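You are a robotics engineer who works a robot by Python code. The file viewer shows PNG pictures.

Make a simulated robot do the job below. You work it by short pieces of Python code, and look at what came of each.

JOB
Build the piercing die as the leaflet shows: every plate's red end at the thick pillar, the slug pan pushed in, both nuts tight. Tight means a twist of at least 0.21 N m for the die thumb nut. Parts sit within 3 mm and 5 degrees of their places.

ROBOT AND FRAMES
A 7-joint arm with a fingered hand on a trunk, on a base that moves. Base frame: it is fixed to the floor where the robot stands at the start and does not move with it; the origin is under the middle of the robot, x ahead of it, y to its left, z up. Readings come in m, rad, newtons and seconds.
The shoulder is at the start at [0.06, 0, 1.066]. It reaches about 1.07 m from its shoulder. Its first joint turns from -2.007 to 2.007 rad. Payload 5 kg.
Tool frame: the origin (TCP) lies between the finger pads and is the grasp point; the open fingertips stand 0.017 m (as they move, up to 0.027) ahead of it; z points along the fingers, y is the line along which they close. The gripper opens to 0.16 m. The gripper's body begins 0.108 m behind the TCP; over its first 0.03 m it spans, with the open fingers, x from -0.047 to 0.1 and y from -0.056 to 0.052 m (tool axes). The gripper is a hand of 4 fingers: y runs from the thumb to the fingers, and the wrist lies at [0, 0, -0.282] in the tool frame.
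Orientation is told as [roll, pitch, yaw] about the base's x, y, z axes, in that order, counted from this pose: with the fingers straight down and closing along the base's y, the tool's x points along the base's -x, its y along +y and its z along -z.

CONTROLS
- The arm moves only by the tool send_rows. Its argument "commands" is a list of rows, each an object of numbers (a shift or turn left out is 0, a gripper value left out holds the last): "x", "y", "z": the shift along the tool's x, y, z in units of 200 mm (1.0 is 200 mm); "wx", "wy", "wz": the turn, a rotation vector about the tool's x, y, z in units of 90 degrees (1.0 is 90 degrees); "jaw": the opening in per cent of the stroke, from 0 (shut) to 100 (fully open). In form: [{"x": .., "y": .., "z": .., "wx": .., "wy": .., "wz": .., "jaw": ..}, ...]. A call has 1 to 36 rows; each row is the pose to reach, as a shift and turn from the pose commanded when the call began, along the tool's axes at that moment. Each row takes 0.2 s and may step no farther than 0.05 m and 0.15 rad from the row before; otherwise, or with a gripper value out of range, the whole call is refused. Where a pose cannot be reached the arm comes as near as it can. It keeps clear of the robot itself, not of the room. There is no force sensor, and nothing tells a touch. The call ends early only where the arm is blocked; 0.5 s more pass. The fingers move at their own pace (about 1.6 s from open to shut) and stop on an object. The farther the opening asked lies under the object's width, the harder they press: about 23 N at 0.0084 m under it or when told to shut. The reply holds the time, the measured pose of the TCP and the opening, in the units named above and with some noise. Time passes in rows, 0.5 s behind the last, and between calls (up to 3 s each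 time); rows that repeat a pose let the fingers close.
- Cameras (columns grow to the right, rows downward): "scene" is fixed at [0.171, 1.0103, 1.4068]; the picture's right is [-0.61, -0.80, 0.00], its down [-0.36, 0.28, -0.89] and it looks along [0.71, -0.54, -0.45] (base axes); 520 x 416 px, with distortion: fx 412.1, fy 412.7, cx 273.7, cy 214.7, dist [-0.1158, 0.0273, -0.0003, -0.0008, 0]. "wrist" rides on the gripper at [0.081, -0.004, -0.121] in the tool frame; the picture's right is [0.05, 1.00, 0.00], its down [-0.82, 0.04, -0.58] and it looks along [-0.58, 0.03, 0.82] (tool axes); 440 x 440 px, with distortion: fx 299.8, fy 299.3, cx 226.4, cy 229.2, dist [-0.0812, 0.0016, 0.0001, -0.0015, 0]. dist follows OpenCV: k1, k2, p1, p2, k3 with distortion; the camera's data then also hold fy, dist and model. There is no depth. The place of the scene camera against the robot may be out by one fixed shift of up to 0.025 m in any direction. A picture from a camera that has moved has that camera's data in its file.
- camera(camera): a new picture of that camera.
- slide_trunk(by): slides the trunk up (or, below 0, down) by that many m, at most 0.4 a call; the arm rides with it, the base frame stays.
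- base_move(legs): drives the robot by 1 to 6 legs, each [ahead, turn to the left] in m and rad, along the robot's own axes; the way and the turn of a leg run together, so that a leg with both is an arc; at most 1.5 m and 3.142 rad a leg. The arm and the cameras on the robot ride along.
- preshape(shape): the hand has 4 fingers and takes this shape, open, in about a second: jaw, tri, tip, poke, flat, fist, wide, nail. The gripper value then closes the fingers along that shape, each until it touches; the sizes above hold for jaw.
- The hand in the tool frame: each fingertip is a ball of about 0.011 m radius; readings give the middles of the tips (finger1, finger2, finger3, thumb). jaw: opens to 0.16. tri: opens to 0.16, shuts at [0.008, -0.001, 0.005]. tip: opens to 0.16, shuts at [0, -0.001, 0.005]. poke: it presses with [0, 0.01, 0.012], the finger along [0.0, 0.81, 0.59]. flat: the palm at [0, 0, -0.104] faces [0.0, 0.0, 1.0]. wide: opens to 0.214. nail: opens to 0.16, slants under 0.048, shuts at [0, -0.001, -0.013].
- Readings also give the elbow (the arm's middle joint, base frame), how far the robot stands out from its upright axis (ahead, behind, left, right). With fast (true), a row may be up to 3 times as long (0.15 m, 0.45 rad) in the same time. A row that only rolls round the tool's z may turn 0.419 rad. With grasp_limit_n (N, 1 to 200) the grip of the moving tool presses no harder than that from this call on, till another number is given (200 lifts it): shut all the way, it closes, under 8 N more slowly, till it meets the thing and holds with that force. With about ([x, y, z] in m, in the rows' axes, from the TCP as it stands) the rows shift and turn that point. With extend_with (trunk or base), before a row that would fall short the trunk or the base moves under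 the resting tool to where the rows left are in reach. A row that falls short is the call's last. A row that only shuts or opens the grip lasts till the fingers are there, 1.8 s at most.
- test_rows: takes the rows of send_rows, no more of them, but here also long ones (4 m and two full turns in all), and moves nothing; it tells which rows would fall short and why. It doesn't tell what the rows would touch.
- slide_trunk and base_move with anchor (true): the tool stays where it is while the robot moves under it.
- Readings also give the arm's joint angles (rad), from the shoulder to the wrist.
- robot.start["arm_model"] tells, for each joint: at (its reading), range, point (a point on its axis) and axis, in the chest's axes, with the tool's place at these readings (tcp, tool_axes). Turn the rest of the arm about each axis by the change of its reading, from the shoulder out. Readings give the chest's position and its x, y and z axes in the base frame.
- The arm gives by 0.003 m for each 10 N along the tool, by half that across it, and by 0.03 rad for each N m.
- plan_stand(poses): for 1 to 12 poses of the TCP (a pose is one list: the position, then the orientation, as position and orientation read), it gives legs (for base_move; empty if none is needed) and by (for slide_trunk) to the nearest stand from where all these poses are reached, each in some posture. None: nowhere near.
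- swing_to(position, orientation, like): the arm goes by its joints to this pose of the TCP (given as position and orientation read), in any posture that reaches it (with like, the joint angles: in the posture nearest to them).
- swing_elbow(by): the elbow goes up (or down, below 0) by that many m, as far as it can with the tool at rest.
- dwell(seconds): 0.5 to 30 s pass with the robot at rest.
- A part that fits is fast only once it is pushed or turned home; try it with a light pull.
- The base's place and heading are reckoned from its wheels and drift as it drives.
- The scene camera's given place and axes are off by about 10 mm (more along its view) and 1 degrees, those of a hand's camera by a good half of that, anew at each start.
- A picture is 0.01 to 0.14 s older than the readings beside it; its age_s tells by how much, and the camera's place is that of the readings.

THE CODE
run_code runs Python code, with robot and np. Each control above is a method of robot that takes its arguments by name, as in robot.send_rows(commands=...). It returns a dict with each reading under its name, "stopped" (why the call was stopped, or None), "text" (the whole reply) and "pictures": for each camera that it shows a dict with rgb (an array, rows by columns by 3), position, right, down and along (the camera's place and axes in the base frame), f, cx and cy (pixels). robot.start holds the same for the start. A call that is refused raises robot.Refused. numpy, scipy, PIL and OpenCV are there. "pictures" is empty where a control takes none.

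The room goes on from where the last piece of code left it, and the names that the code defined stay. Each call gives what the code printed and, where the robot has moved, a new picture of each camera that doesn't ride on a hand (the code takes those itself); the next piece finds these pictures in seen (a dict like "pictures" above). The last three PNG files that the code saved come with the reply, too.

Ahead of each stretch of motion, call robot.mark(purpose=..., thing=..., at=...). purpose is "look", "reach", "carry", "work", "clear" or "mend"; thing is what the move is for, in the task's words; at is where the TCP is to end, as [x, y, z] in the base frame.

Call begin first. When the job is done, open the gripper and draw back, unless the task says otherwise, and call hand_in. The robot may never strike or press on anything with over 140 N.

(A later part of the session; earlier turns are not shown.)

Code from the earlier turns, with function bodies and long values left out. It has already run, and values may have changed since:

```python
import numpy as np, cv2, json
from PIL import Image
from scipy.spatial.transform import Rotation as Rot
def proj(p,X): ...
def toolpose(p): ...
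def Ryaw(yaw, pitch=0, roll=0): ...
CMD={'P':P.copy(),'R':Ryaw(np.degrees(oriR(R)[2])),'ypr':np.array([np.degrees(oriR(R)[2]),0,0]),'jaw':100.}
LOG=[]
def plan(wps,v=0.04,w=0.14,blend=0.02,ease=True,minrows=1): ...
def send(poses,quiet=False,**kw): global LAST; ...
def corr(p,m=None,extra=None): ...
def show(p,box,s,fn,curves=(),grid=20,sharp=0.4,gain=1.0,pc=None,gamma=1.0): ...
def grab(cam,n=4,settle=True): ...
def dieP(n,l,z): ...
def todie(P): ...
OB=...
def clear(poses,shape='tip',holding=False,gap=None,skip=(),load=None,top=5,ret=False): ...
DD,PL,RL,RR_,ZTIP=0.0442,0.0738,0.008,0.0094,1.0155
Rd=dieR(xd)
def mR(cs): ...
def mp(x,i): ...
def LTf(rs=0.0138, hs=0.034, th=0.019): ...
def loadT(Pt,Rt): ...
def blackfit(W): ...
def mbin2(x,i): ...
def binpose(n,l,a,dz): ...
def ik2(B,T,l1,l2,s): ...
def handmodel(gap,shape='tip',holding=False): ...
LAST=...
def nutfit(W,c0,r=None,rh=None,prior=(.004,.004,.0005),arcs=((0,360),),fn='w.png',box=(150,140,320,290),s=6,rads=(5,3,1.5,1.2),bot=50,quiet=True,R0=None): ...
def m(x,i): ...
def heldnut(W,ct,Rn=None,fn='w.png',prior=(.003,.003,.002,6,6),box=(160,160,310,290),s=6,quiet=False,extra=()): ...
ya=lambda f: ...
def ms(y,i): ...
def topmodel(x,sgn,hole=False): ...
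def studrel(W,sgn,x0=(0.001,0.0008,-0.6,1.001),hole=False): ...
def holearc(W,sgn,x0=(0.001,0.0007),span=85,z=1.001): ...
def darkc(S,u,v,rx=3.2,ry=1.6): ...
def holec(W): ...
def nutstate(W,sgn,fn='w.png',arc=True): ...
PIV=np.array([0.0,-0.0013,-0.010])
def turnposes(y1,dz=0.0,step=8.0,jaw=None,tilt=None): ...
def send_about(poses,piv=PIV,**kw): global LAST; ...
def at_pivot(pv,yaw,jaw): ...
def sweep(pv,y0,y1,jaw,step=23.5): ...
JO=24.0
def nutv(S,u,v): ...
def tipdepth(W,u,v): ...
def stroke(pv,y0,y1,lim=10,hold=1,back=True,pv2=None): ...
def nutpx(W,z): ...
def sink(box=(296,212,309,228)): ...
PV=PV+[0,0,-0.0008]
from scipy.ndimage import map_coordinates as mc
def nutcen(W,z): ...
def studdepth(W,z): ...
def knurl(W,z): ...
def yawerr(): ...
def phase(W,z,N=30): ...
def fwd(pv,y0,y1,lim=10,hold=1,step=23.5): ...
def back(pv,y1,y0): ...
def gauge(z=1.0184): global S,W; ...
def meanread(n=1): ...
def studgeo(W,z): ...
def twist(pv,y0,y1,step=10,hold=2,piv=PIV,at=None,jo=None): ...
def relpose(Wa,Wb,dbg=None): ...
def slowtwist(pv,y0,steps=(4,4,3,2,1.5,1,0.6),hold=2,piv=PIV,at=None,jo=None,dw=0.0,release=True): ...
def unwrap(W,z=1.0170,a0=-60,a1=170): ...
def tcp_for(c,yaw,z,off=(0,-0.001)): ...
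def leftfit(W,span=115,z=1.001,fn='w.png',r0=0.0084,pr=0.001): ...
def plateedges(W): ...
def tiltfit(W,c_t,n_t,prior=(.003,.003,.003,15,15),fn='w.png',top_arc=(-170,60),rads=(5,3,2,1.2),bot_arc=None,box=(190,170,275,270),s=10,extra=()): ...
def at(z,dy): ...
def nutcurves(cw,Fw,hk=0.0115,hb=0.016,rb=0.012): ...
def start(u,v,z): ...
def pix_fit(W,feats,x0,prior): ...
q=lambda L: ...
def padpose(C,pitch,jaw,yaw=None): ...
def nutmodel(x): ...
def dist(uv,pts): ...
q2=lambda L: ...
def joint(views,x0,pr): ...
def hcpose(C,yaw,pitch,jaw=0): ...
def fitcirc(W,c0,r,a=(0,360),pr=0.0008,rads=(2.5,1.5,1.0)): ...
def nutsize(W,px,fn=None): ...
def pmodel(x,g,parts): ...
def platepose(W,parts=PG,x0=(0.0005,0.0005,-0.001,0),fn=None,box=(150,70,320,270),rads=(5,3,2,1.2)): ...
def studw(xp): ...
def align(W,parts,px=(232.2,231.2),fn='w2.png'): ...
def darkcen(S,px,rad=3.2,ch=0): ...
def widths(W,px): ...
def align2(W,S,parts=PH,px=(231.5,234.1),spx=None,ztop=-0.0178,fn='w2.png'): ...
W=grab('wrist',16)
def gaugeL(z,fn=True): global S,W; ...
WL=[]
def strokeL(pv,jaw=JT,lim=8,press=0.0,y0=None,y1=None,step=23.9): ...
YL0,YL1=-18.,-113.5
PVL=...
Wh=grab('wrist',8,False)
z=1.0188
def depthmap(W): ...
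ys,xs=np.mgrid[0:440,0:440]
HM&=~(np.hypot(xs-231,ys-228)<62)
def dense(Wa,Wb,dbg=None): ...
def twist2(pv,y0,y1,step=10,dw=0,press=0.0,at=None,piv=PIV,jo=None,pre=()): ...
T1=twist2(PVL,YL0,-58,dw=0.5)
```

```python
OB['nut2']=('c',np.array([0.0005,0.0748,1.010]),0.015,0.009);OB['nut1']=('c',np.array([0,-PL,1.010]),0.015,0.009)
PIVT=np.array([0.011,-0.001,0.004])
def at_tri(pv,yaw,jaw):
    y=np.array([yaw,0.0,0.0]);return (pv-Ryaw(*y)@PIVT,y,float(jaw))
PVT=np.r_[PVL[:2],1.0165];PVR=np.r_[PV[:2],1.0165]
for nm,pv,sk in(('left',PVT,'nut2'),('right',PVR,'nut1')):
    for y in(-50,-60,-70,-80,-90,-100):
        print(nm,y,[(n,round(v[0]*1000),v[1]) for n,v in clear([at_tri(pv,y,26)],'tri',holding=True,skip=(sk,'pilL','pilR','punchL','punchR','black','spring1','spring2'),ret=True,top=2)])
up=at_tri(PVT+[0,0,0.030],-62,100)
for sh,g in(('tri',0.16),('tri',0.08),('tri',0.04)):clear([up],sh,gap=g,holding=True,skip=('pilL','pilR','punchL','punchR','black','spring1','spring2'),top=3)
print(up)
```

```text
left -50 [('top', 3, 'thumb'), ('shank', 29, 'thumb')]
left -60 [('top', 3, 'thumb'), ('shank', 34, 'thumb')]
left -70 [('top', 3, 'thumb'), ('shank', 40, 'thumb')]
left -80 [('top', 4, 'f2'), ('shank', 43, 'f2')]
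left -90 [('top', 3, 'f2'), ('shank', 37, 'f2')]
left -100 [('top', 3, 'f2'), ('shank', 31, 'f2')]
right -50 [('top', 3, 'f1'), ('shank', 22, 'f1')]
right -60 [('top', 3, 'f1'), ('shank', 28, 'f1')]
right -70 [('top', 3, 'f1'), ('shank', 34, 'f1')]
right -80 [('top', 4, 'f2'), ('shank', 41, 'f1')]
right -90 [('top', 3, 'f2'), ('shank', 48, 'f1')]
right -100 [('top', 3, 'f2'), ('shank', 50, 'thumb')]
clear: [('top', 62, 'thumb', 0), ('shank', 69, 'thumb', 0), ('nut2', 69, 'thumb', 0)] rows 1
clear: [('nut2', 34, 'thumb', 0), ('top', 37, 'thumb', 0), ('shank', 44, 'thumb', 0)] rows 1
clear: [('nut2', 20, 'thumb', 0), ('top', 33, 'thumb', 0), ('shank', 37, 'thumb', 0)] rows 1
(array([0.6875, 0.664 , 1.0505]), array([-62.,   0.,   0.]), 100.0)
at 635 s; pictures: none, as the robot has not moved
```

```python
import inspect
print(OB)
W=grab('wrist',8,False);S=grab('scene',8,False)
show(W,(0,0,440,440),2,'w.png',gamma=0.85);show(S,(180,220,380,380),5,'s.png',gamma=0.85)
print(LAST['text'])
```

```text
{'die': ('b', array([ 0.    , -0.0004,  0.8818]), array([0.0442, 0.0993, 0.0318]), array([[1., 0., 0.],
       [0., 1., 0.],
       [0., 0., 1.]])), 'handle': ('b', array([-0.059,  0.   ,  0.867]), array([0.014, 0.008, 0.017]), array([[1., 0., 0.],
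       [0., 1., 0.],
       [0., 0., 1.]])), 'pilR': ('c', array([ 0.    , -0.0735,  0.933 ]), 0.009, 0.08300000000000002), 'pilL': ('c', array([0.    , 0.0738, 1.0085]), 0.004, 0.0075), 'bin': ('b', array([ 0.0333, -0.2455,  0.8745]), array([0.0852, 0.05  , 0.0245]), array([[ 1.    , -0.0087,  0.    ],
       [ 0.0087,  1.    ,  0.    ],
       [ 0.    ,  0.    ,  1.    ]])), 'black': ('b', array([0.    , 0.    , 0.9705]), array([0.0274, 0.0938, 0.0075]), array([[1., 0., 0.],
       [0., 1., 0.],
       [0., 0., 1.]])), 'oilbase': ('b', array([-0.059, -0.491,  0.862]), array([0.047, 0.088, 0.012]), array([[ 0.9973, -0.0732,  0.    ],
       [ 0.0732,  0.9973,  0.    ],
       [ 0.    ,  0.    ,  1.    ]])), 'oiler': ('b', array([-0.06 , -0.494,  0.912]), array([0.032, 0.069, 0.062]), array([[ 0.9973, -0.0732,  0.    ],
       [ 0.0732,  0.9973,  0.    ],
       [ 0.    ,  0.    ,  1.    ]])), 'cup': ('c', array([-0.06  , -0.494 ,  0.9275]), 0.017, 0.07749999999999996), 'cradle': ('b', array([ 0.1085, -0.48  ,  0.88  ]), array([0.0205, 0.068 , 0.03  ]), array([[1., 0., 0.],
       [0., 1., 0.],
       [0., 0., 1.]])), 'cradbase': ('b', array([ 0.1093, -0.48  ,  0.8565]), array([0.0248, 0.071 , 0.0065]), array([[1., 0., 0.],
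       [0., 1., 0.],
       [0., 0., 1.]])), 'holder': ('b', array([ 0.158 , -0.2495,  0.8785]), array([0.0195, 0.0495, 0.0285]), array([[1., 0., 0.],
       [0., 1., 0.],
       [0., 0., 1.]])), 'punchL': ('c', array([0.   , 0.024, 0.984]), 0.0077, 0.006), 'punchR': ('c', array([ 0.   , -0.024,  0.984]), 0.0077, 0.006), 'top': ('b', array([0.    , 0.    , 0.9892]), array([0.0274, 0.0938, 0.0112]), array([[1., 0., 0.],
       [0., 1., 0.],
       [0., 0., 1.]])), 'shank': ('c', array([0.   , 0.   , 1.018]), 0.015, 0.0175), 'strip': ('b', array([0.    , 0.    , 0.9178]), array([0.0274, 0.094 , 0.0077]), array([[1., 0., 0.],
       [0., 1., 0.],
       [0., 0., 1.]])), 'leaf1': ('b', array([0.2646, 0.141 , 0.9904]), array([0.003, 0.209, 0.15 ]), array([[ 0.866,  0.   ,  0.5  ],
       [ 0.   ,  1.   ,  0.   ],
       [-0.5  ,  0.   ,  0.866]])), 'leaf2': ('b', array([ 0.3036, -0.4198,  0.9904]), array([0.003 , 0.2105, 0.15  ]), array([[ 0.8655, -0.0349,  0.4997],
       [ 0.0302,  0.9994,  0.0174],
       [-0.5   ,  0.    ,  0.866 ]])), 'leaf1back': ('b', array([0.3225, 0.144 , 0.925 ]), array([0.0625, 0.156 , 0.075 ]), array([[1., 0., 0.],
       [0., 1., 0.],
       [0., 0., 1.]])), 'leaf2back': ('b', array([ 0.36 , -0.425,  0.925]), array([0.06 , 0.155, 0.075]), array([[1., 0., 0.],
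       [0., 1., 0.],
       [0., 0., 1.]])), 'nut1': ('c', array([ 0.    , -0.0738,  1.01  ]), 0.015, 0.009), 'nut2': ('c', array([0.0005, 0.0748, 1.01  ]), 0.015, 0.009), 'spring2': ('c', array([ 0.    , -0.0738,  0.9413]), 0.0182, 0.02124999999999999), 'spring1': ('c', array([0.    , 0.0738, 0.9413]), 0.0182, 0.02124999999999999), 'wall': ('b', array([0.52 , 0.   , 1.675]), array([0.08 , 1.   , 0.825]), array([[1., 0., 0.],
       [0., 1., 0.],
       [0., 0., 1.]])), 'bench': ('b', array([ 0.1505, -0.365 ,  0.8297]), array([0.2895, 0.735 , 0.0297]), array([[1., 0., 0.],
       [0., 1., 0.],
       [0., 0., 1.]])), 'butR': ('c', array([ 0.    , -0.024 ,  0.8878]), 0.011, 0.037750000000000006), 'butL': ('c', array([0.    , 0.024 , 0.8878]), 0.011, 0.037750000000000006), 'bat1': ('b', array([0.031 , 0.1985, 0.857 ]), array([0.125 , 0.0055, 0.007 ]), array([[1., 0., 0.],
       [0., 1., 0.],
       [0., 0., 1.]])), 'bat2': ('b', array([0.031, 0.298, 0.857]), array([0.125 , 0.0055, 0.007 ]), array([[1., 0., 0.],
       [0., 1., 0.],
       [0., 0., 1.]])), 'base1': ('b', array([0.284 , 0.141 , 0.8565]), array([0.097 , 0.209 , 0.0065]), array([[1., 0., 0.],
       [0., 1., 0.],
       [0., 0., 1.]])), 'base2': ('b', array([ 0.323 , -0.423 ,  0.8565]), array([0.097 , 0.21  , 0.0065]), array([[1., 0., 0.],
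       [0., 1., 0.],
       [0., 0., 1.]])), 'oiltop': ('b', array([-0.06 , -0.493,  0.969]), array([0.035, 0.082, 0.007]), array([[ 0.9973, -0.0732,  0.    ],
       [ 0.0732,  0.9973,  0.    ],
       [ 0.    ,  0.    ,  1.    ]]))}
t: 634.6
position: [0.6839, 0.6735, 1.0014]
orientation: [-0.002, -0.004, -1.012]
finger_gap: 0.0386
shape: nail
fingertips: [[0.0298, 0.1249, -0.0154], [-0.0004, 0.0302, -0.0116], [-0.0298, 0.1234, -0.0129], [0.0006, -0.0321, -0.0139]]
joint angles: [0.04, 0.456, 0.838, 1.454, -0.841, 1.658, 0.002]
elbow: [0.4815, 0.3351, 1.3205]
joints allow a turn about the tool's z of: [3.142, -3.142]
trunk travel left (down, up): [-0.594, 0.396]
robot x, y, heading: [0.2391, 0.2499, 0.243]
stands out: [0.68, 0.302, 0.4, 0.345]
chest position: [0.2383, 0.2529, 0.9852]
chest axes: [[0.9688, 0.2478, -0.0001], [-0.2478, 0.9688, -0.0001], [0.0, 0.0002, 1.0]]
at 635 s; pictures: w.png, s.png
```

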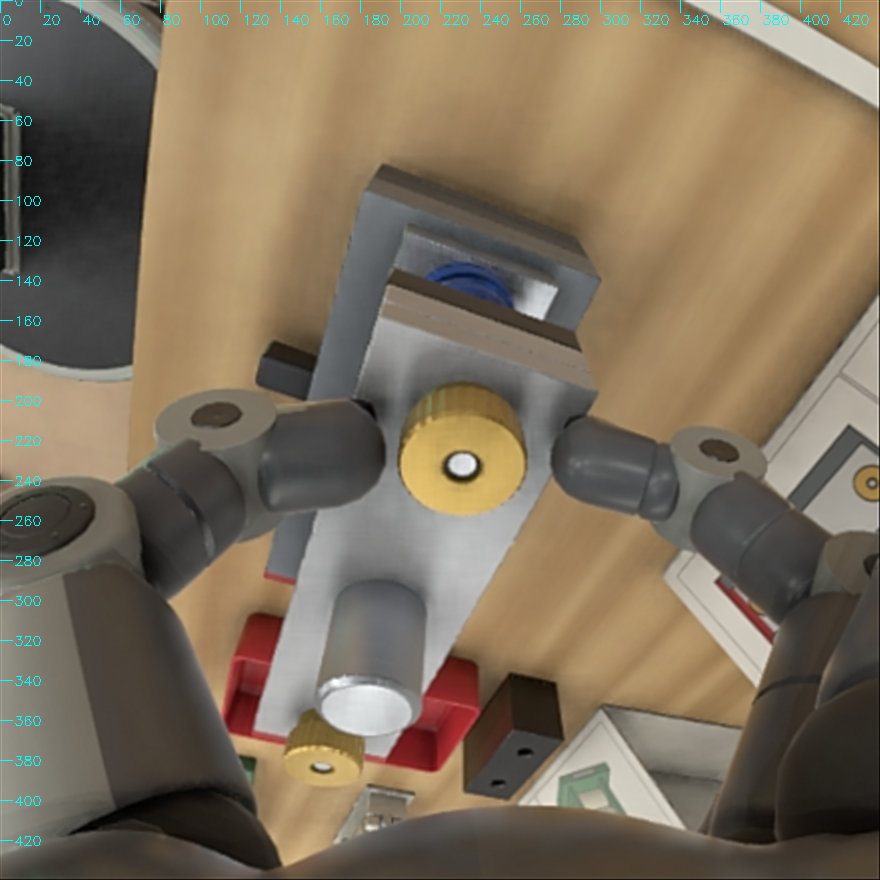

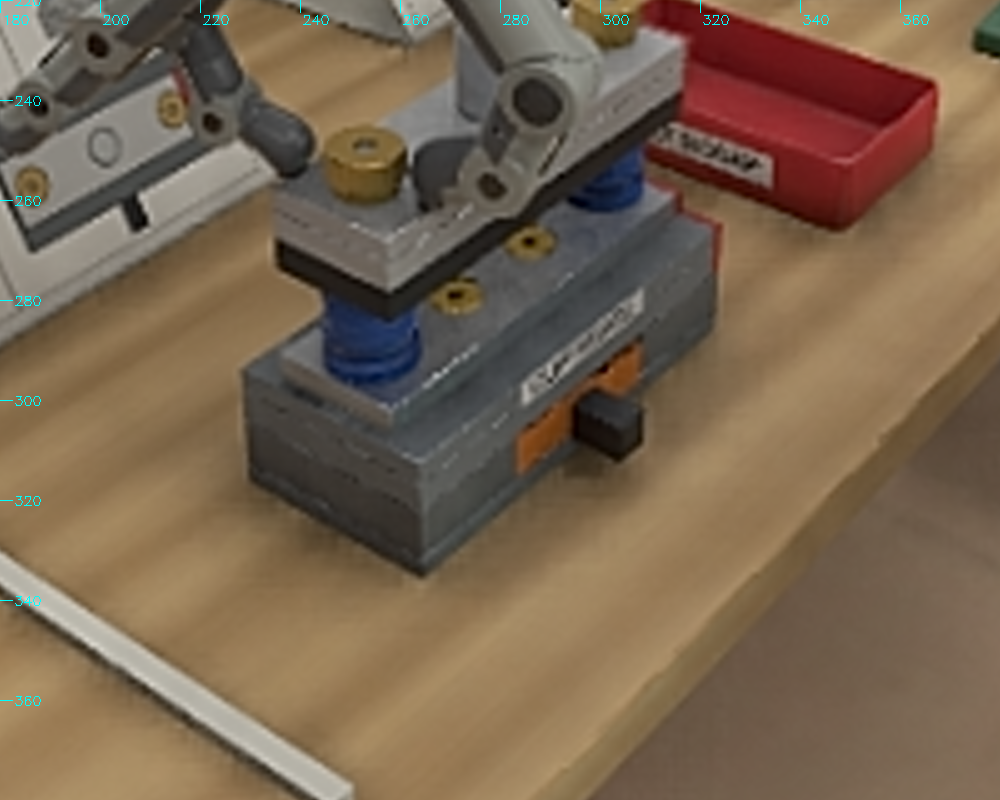

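```python
robot.mark(purpose='reach',thing='second thumb nut',at=[float(v) for v in at_tri(PVT,-62,26)[0]])
P0=CMD['P'].copy()
wps=[(P0+[0,0,0.028],[-58,0,0],30.0),(up[0],up[1],45.0)]
ps=plan(wps,v=0.025,blend=0.01)
clear(ps,'nail')
send(ps)
r=robot.preshape(shape='tri');CMD['jaw']=100.0;LAST=r
print(r['text'])
W=grab('wrist',8);S=grab('scene',6,False)
show(W,(0,0,440,440),2,'w.png',gamma=0.85);show(S,(120,140,380,380),4,'s.png',gamma=0.85)
```

```text
clear: [('nut2', 10, 'thumb', 0), ('top', 19, 'thumb', 0), ('pilL', 20, 'thumb', 0), ('black', 41, 'thumb', 0), ('shank', 42, 'thumb', 2)] rows 3
t 635.7 cmd [0.6875 0.664  1.0505] [-62.   0.   0.] | err mm [-0.9  0.1  0.4] rot mrad [ 0.2 -1.2 -0.5] gap 0.096
   q [0.054, 0.422, 0.845, 1.361, -0.876, 1.799, -0.031] tips [[0.0298, 0.1249, -0.0154], [0.0002, 0.0473, 0.0059], [-0.0299, 0.1223, -0.0135], [-0.0002, -0.0513, 0.0051]] read-cam [ 1.8 -2.1  1.7]
t: 636.7
position: [0.6892, 0.6626, 1.0514]
orientation: [0.002, -0.002, -1.08]
finger_gap: 0.1599
shape: tri
fingertips: [[0.0295, 0.0914, 0.0055], [0.0, 0.0896, 0.0069], [-0.0299, 0.1223, -0.0135], [0.0, -0.0888, 0.006]]
joint angles: [0.052, 0.426, 0.843, 1.36, -0.88, 1.803, -0.033]
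elbow: [0.469, 0.33, 1.3279]
trunk travel left (down, up): [-0.594, 0.396]
robot x, y, heading: [0.2391, 0.2499, 0.243]
stands out: [0.681, 0.302, 0.391, 0.345]
chest position: [0.239, 0.2522, 0.9853]
chest axes: [[0.9688, 0.2477, -0.0001], [-0.2477, 0.9688, -0.0001], [0.0, 0.0002, 1.0]]
at 637 s; pictures: scene, w.png, s.png
```

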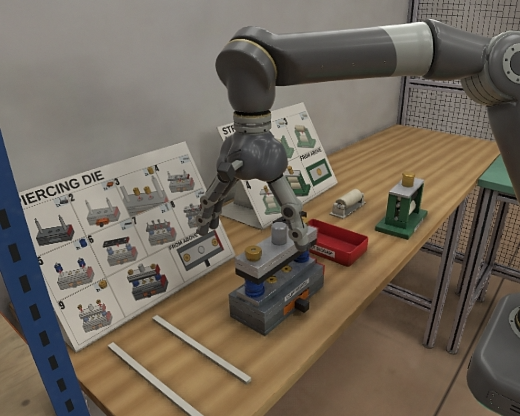

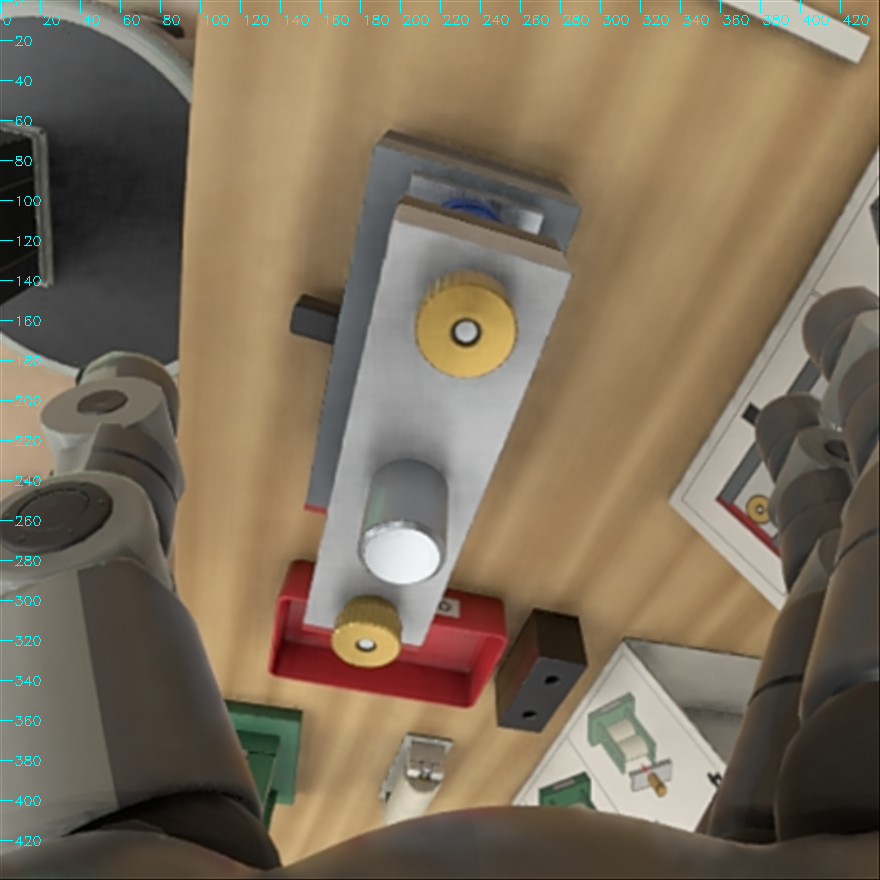

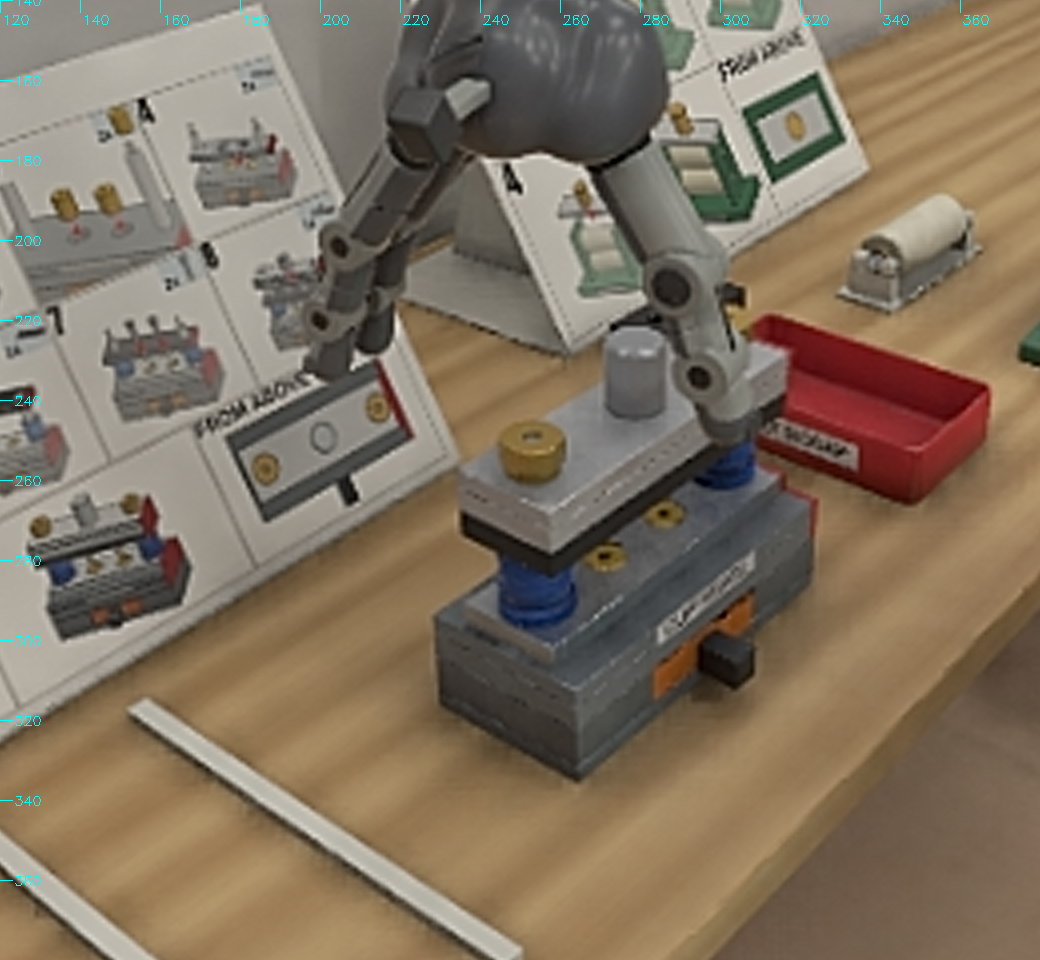

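```python
tg=at_tri(PVT+[0,0,0.002],-62,27)
ps=[]
for s,j in zip([0.1,0.25,0.45,0.65,0.82,0.94,1.0],[88,76,64,52,40,29,27]):
    ps.append((CMD['P']+(tg[0]-CMD['P'])*s,tg[1],float(j)))
send(ps)
W=grab('wrist',12);S=grab('scene',8,False)
show(W,(130,120,330,320),5,'w.png',gamma=0.85);show(S,(210,200,310,300),9,'s.png',gamma=0.85)
Pm,Rm=toolpose(W);c=nutcen(W,1.019);print('nut in tool',Rm.T@(c-Pm),c)
print(LAST['fingertips'])
```

```text
t 638.6 cmd [0.6875 0.664  1.0225] [-62.   0.   0.] | err mm [ 1.9 -0.3 -0.1] rot mrad [-0.2 -2.4  0.8] gap 0.0615
   q [0.063, 0.435, 0.841, 1.428, -0.845, 1.707, 0.019] tips [[0.0302, 0.0335, 0.0058], [0.0003, 0.0353, 0.0057], [-0.0296, 0.1202, -0.0119], [0.0001, -0.0498, 0.0043]] read-cam [ 0.1 -0.4  0.5]
nut in tool [ 0.0119 -0.0008  0.0033] [0.6832 0.6739 1.019 ]
[[0.0302, 0.0335, 0.0058], [0.0003, 0.0353, 0.0057], [-0.0296, 0.1202, -0.0119], [0.0001, -0.0498, 0.0043]]
at 639 s; pictures: scene, w.png, s.png
```

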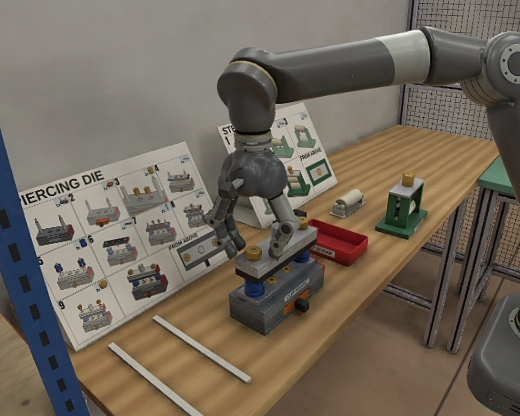

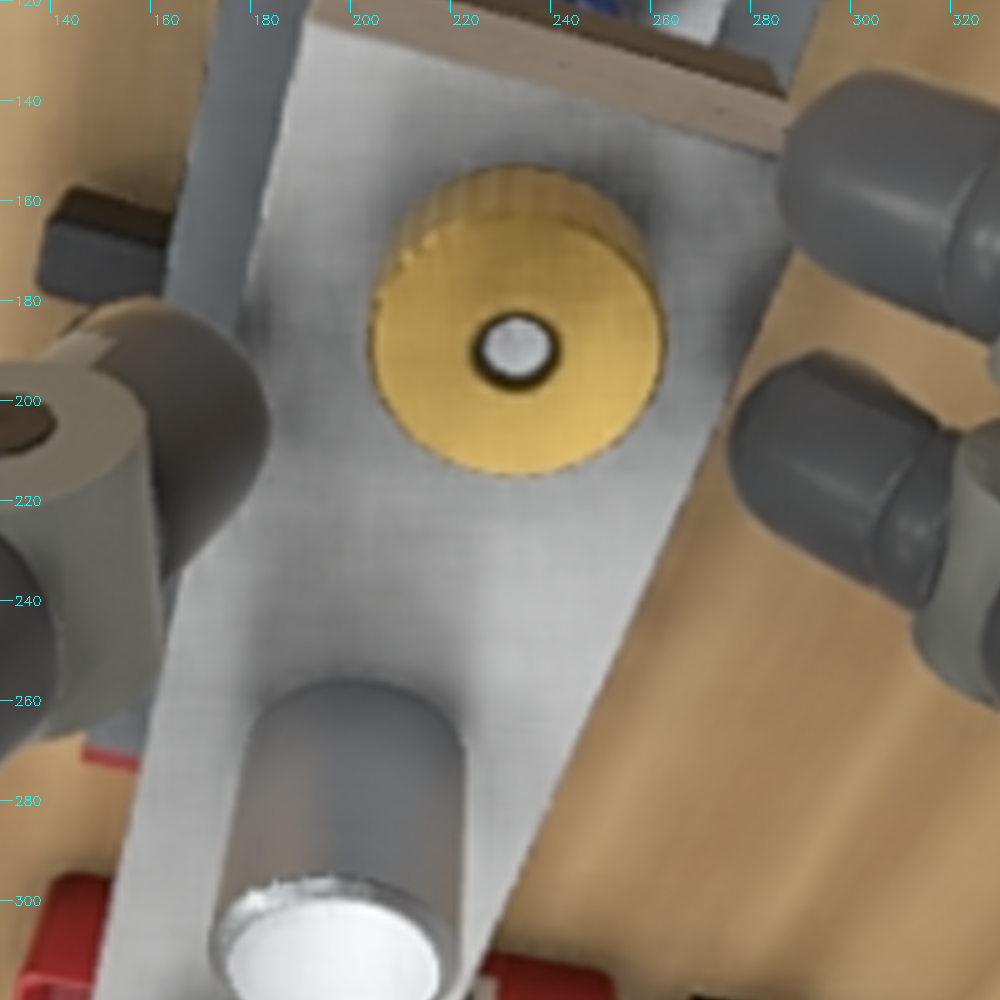

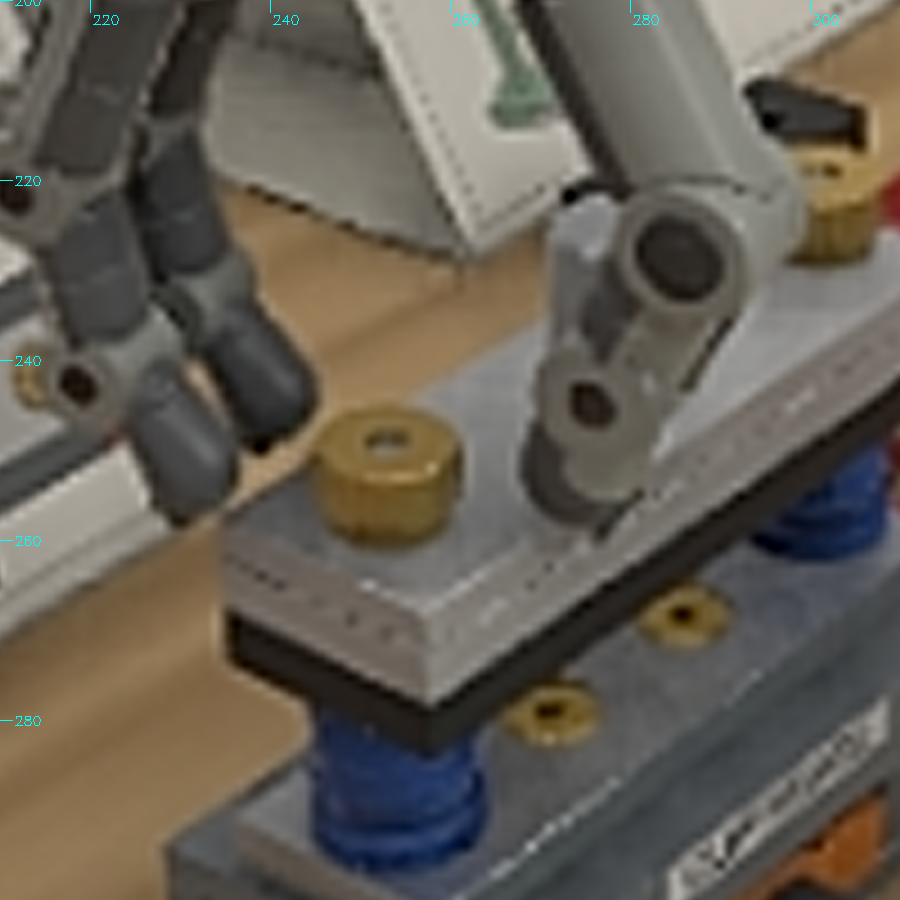

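```python
r=robot.camera(camera='wrist');print(r['text'])
W=grab('wrist',12);S=grab('scene',16,False)
Pm,Rm=toolpose(W)
show(W,(0,100,330,330),3,'w.png',gamma=0.85)
def circ(c,r,ax=(0,1)):
    a=np.linspace(0,2*np.pi,40);X=np.tile(c,(40,1)).astype(float);X[:,ax[0]]+=r*np.cos(a);X[:,ax[1]]+=r*np.sin(a);return X
show(S,(245,230,300,295),15,'s.png',gamma=0.85,grid=10)
for y in (-0.0498,-0.0346):
    p=Pm+Rm@np.array([0,y,0.0043]);print(y,todie(p),proj(corr(W),p[None]),proj(corr(S),p[None]))
```

```text
taken
-0.0498 [-0.0427  0.0523  1.0179] [[136.2131 205.3248]] [[279.5378 250.9673]]
-0.0346 [-0.0279  0.0557  1.0179] [[165.713  206.6965]] [[271.7176 249.0695]]
at 639 s; pictures: w.png, s.png
```

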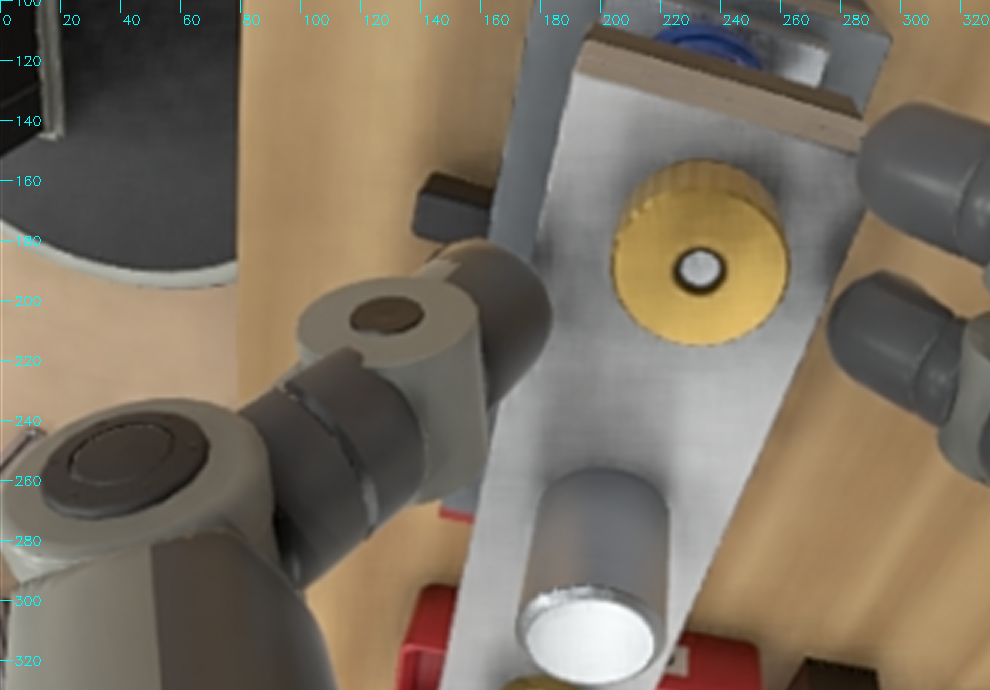

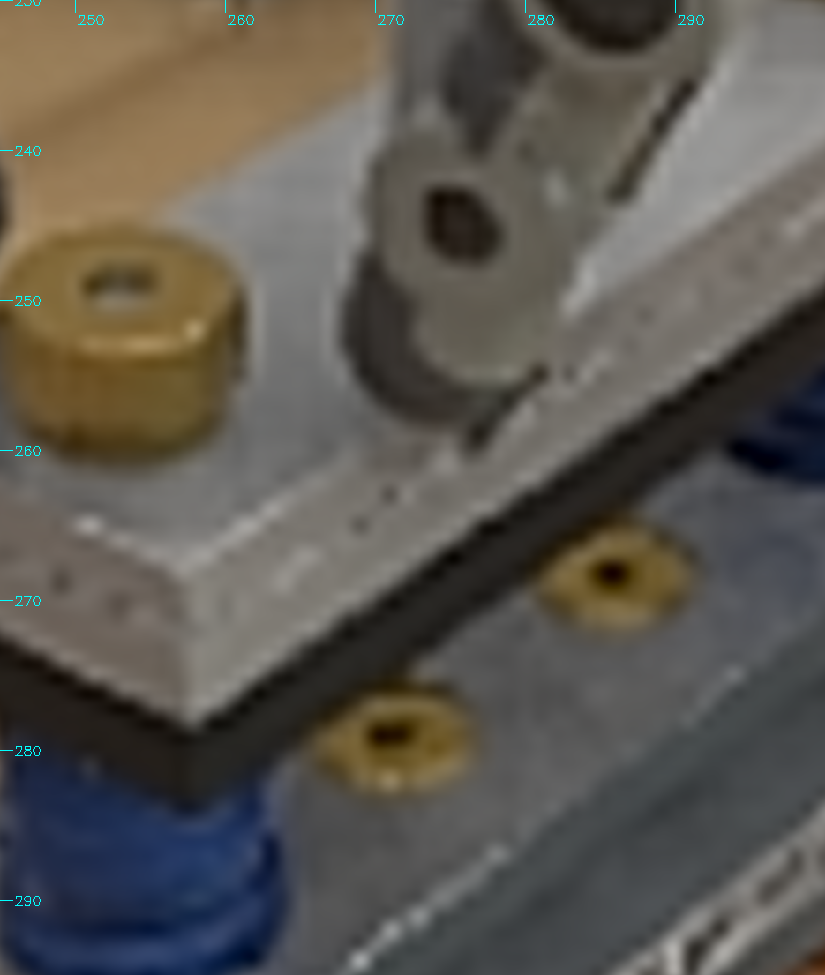

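```python
r=robot.dwell(seconds=0.5);print(r['fingertips'],r['finger_gap'],r['position'],r['orientation'])
# earlier readings of the tip shape, for comparison
for L in LOG:
    d=L[4]
    if d.get('shape')=='tip' and 0.035<d['finger_gap']<0.065: print(d['t'],d['finger_gap'],d['fingertips'])
```

```text
[[0.0296, 0.0316, 0.006], [-0.0001, 0.0309, 0.0066], [-0.0296, 0.1224, -0.0135], [0.0007, -0.0344, 0.0038]] 0.042 [0.6886, 0.6635, 1.0217] [0.002, -0.002, -1.08]
19.2 0.0609 [[0.0297, 0.1249, -0.0151], [0.0, 0.0317, 0.0059], [-0.0304, 0.1252, -0.0153], [0.0003, -0.0522, 0.0043]]
138.2 0.0471 [[0.0298, 0.1251, -0.0149], [0.0002, 0.0342, 0.0073], [-0.0301, 0.1217, -0.0119], [0.0, -0.0368, 0.0036]]
139.7 0.0469 [[0.0298, 0.1251, -0.0149], [0.0002, 0.0342, 0.0073], [-0.0301, 0.1217, -0.0119], [0.0, -0.0368, 0.0036]]
145.9 0.0482 [[0.0301, 0.1109, -0.0037], [-0.0002, 0.0342, 0.006], [-0.0299, 0.1155, -0.0062], [0.0001, -0.0369, 0.0039]]
165.3 0.0484 [[0.03, 0.1256, -0.0153], [-0.001, 0.0336, 0.0055], [-0.0303, 0.1186, -0.0107], [-0.0009, -0.0373, 0.0041]]
188.6 0.0602 [[0.0296, 0.1254, -0.0151], [-0.0002, 0.0351, 0.0063], [-0.0301, 0.125, -0.0151], [0.0004, -0.0483, 0.003]]
190.1 0.0354 [[0.0304, 0.1137, -0.0053], [0.0005, 0.0238, 0.0044], [-0.0294, 0.111, -0.0048], [-0.0001, -0.0303, 0.0032]]
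342.7 0.0453 [[0.0305, 0.1232, -0.0146], [0.0, 0.0318, 0.0056], [-0.0303, 0.1253, -0.0149], [0.0003, -0.0358, 0.0038]]
343.9 0.0455 [[0.03, 0.1224, -0.0137], [0.0, 0.0318, 0.0056], [-0.0303, 0.1253, -0.0149], [0.0003, -0.0358, 0.0038]]
360.2 0.046 [[0.0304, 0.1219, -0.012], [-0.0006, 0.0326, 0.0056], [-0.0295, 0.1221, -0.0131], [0.0003, -0.0363, 0.0045]]
361.9 0.0457 [[0.0308, 0.1254, -0.0157], [-0.0006, 0.0326, 0.0056], [-0.0294, 0.1256, -0.0152], [0.0003, -0.0363, 0.0045]]
at 639 s; pictures: scene
```

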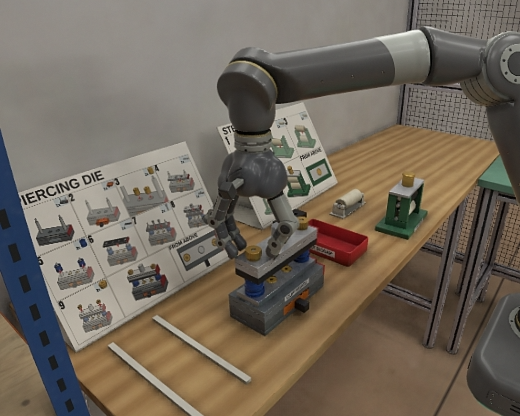

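```python
W=grab('wrist',12);S=grab('scene',16,False);Pm,Rm=toolpose(W)
show(W,(130,120,330,320),5,'w.png',gamma=0.85);show(S,(215,215,300,290),12,'s.png',gamma=0.85,grid=10)
c=nutcen(W,1.019);print('nut in tool',Rm.T@(c-Pm),c,Pm,nutsize(W) if False else '')
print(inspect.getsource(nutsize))
print('phase',phase(W,1.019),studgeo(W,1.019))
WT0=W;ST0=S
```

```text
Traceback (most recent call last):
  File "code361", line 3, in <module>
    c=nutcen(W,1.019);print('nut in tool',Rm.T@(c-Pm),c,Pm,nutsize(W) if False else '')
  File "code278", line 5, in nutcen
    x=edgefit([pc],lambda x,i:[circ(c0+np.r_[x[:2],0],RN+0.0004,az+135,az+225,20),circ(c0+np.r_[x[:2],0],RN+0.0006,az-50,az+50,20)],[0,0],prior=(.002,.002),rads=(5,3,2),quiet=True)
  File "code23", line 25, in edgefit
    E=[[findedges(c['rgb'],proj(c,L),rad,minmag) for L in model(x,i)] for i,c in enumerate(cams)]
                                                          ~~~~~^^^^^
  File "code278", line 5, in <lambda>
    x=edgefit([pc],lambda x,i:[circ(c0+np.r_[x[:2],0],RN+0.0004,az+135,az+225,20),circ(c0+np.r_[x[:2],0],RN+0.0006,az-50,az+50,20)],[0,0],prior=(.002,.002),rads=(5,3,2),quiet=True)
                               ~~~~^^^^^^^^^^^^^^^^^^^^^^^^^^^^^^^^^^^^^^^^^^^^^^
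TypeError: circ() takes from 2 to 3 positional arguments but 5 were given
at 639 s; pictures: w.png, s.png
```

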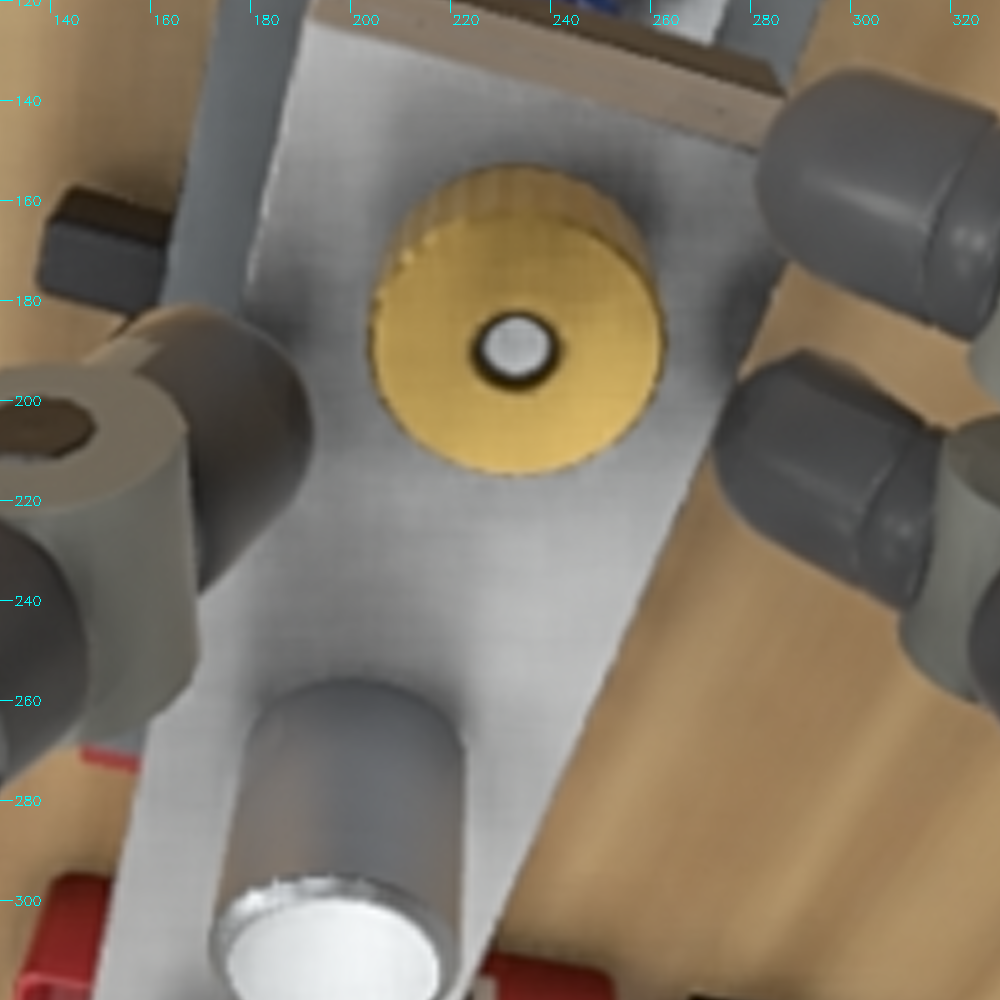

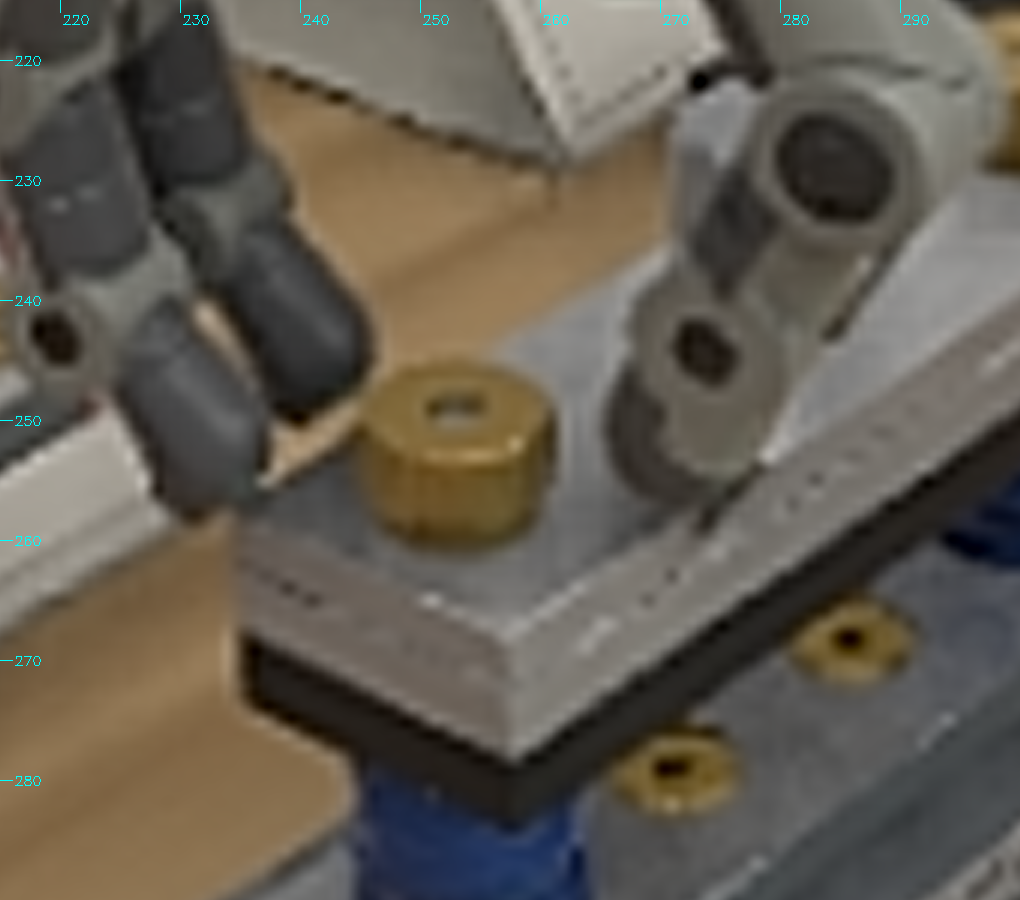

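```python
import linecache
src=[(k,''.join(v[2])) for k,v in linecache.cache.items() if k.startswith('code') and len(v)>2 and 'def circ(' in ''.join(v[2])]
for k,s in src:
    i=s.index('def circ(');print(k,s[i:i+230].split('\ndef ')[0])
def circ(c,r,a0=0,a1=360,n=60):
    a=np.radians(np.linspace(a0,a1,n));return np.array(c)+r*np.c_[np.cos(a),np.sin(a),0*a]
W=grab('wrist',16);Pm,Rm=toolpose(W);c=nutcen(W,1.019);print('nut in tool',Rm.T@(c-Pm),c,Pm)
print('phase',phase(W,1.019),studgeo(W,1.019));WT0=W;ST0=grab('scene',16,False)
assert np.linalg.norm((Rm.T@(c-Pm))[:2]-[0.011,-0.001])<0.002
robot.mark(purpose='work',thing='second thumb nut',at=[float(v) for v in at_tri(PVT,-66,0)[0]])
ps=[at_tri(PVT+[0,0,0.002],-62,18),at_tri(PVT,-62,18),at_tri(PVT,-62,0),at_tri(PVT,-62,0),at_tri(PVT,-64,0),at_tri(PVT,-66,0)]
send_about(ps,piv=PIVT,grasp_limit_n=200)
Wh=grab('wrist',16);S=grab('scene',12,False)
print('phase',phase(Wh,1.019),'dense',dense(WT0,Wh))
show(Wh,(130,120,330,320),5,'w.png',gamma=0.85);show(S,(215,215,300,290),12,'s.png',gamma=0.85,grid=10)
```

```text
code23 def circ(c,r,a0=0,a1=360,n=40,R=None):
    t=np.radians(np.linspace(a0,a1,n));q=np.stack([r*np.cos(t),r*np.sin(t),0*t],1)
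    return np.array(c,float)+(q if R is None else q@R.T)
code359 def circ(c,r,ax=(0,1)):
    a=np.linspace(0,2*np.pi,40);X=np.tile(c,(40,1)).astype(float);X[:,ax[0]]+=r*np.cos(a);X[:,ax[1]]+=r*np.sin(a);return X
show(S,(245,230,300,295),15,'s.png',gamma=0.85,grid=10)
for y in (-0.0498,-0.0346):
code362 def circ(' in ''.join(v[2])]
for k,s in src:
    i=s.index('def circ(');print(k,s[i:i+230].split('\ndef ')[0])
nut in tool [ 0.0119 -0.0008  0.0034] [0.6832 0.674  1.019 ] [0.6895 0.6639 1.0224]
phase (10.4, 134) (np.float64(0.85), array([ 0.23, -0.83]), 111.9)
t 642.7 cmd [0.6869 0.6636 1.0205] [-66.   0.   0.] | err mm [ 1.5 -2.3  0.3] rot mrad [-1.7 -4.  -0.8] gap 0.0123
   tips [[0.0298, 0.0085, 0.0049], [0.0002, 0.0151, 0.0055], [-0.0305, 0.1049, 0.0009], [0.0003, -0.0195, 0.0034]] yaw read [0.003, -0.001, -1.152]
phase (10.1, 194) dense (array([  1.55,   4.91, -10.82,   1.25,   1.09,   3.98]), array([0.46, 0.58, 0.23, 0.12, 0.08, 0.11]))
at 643 s; pictures: scene, w.png, s.png
```

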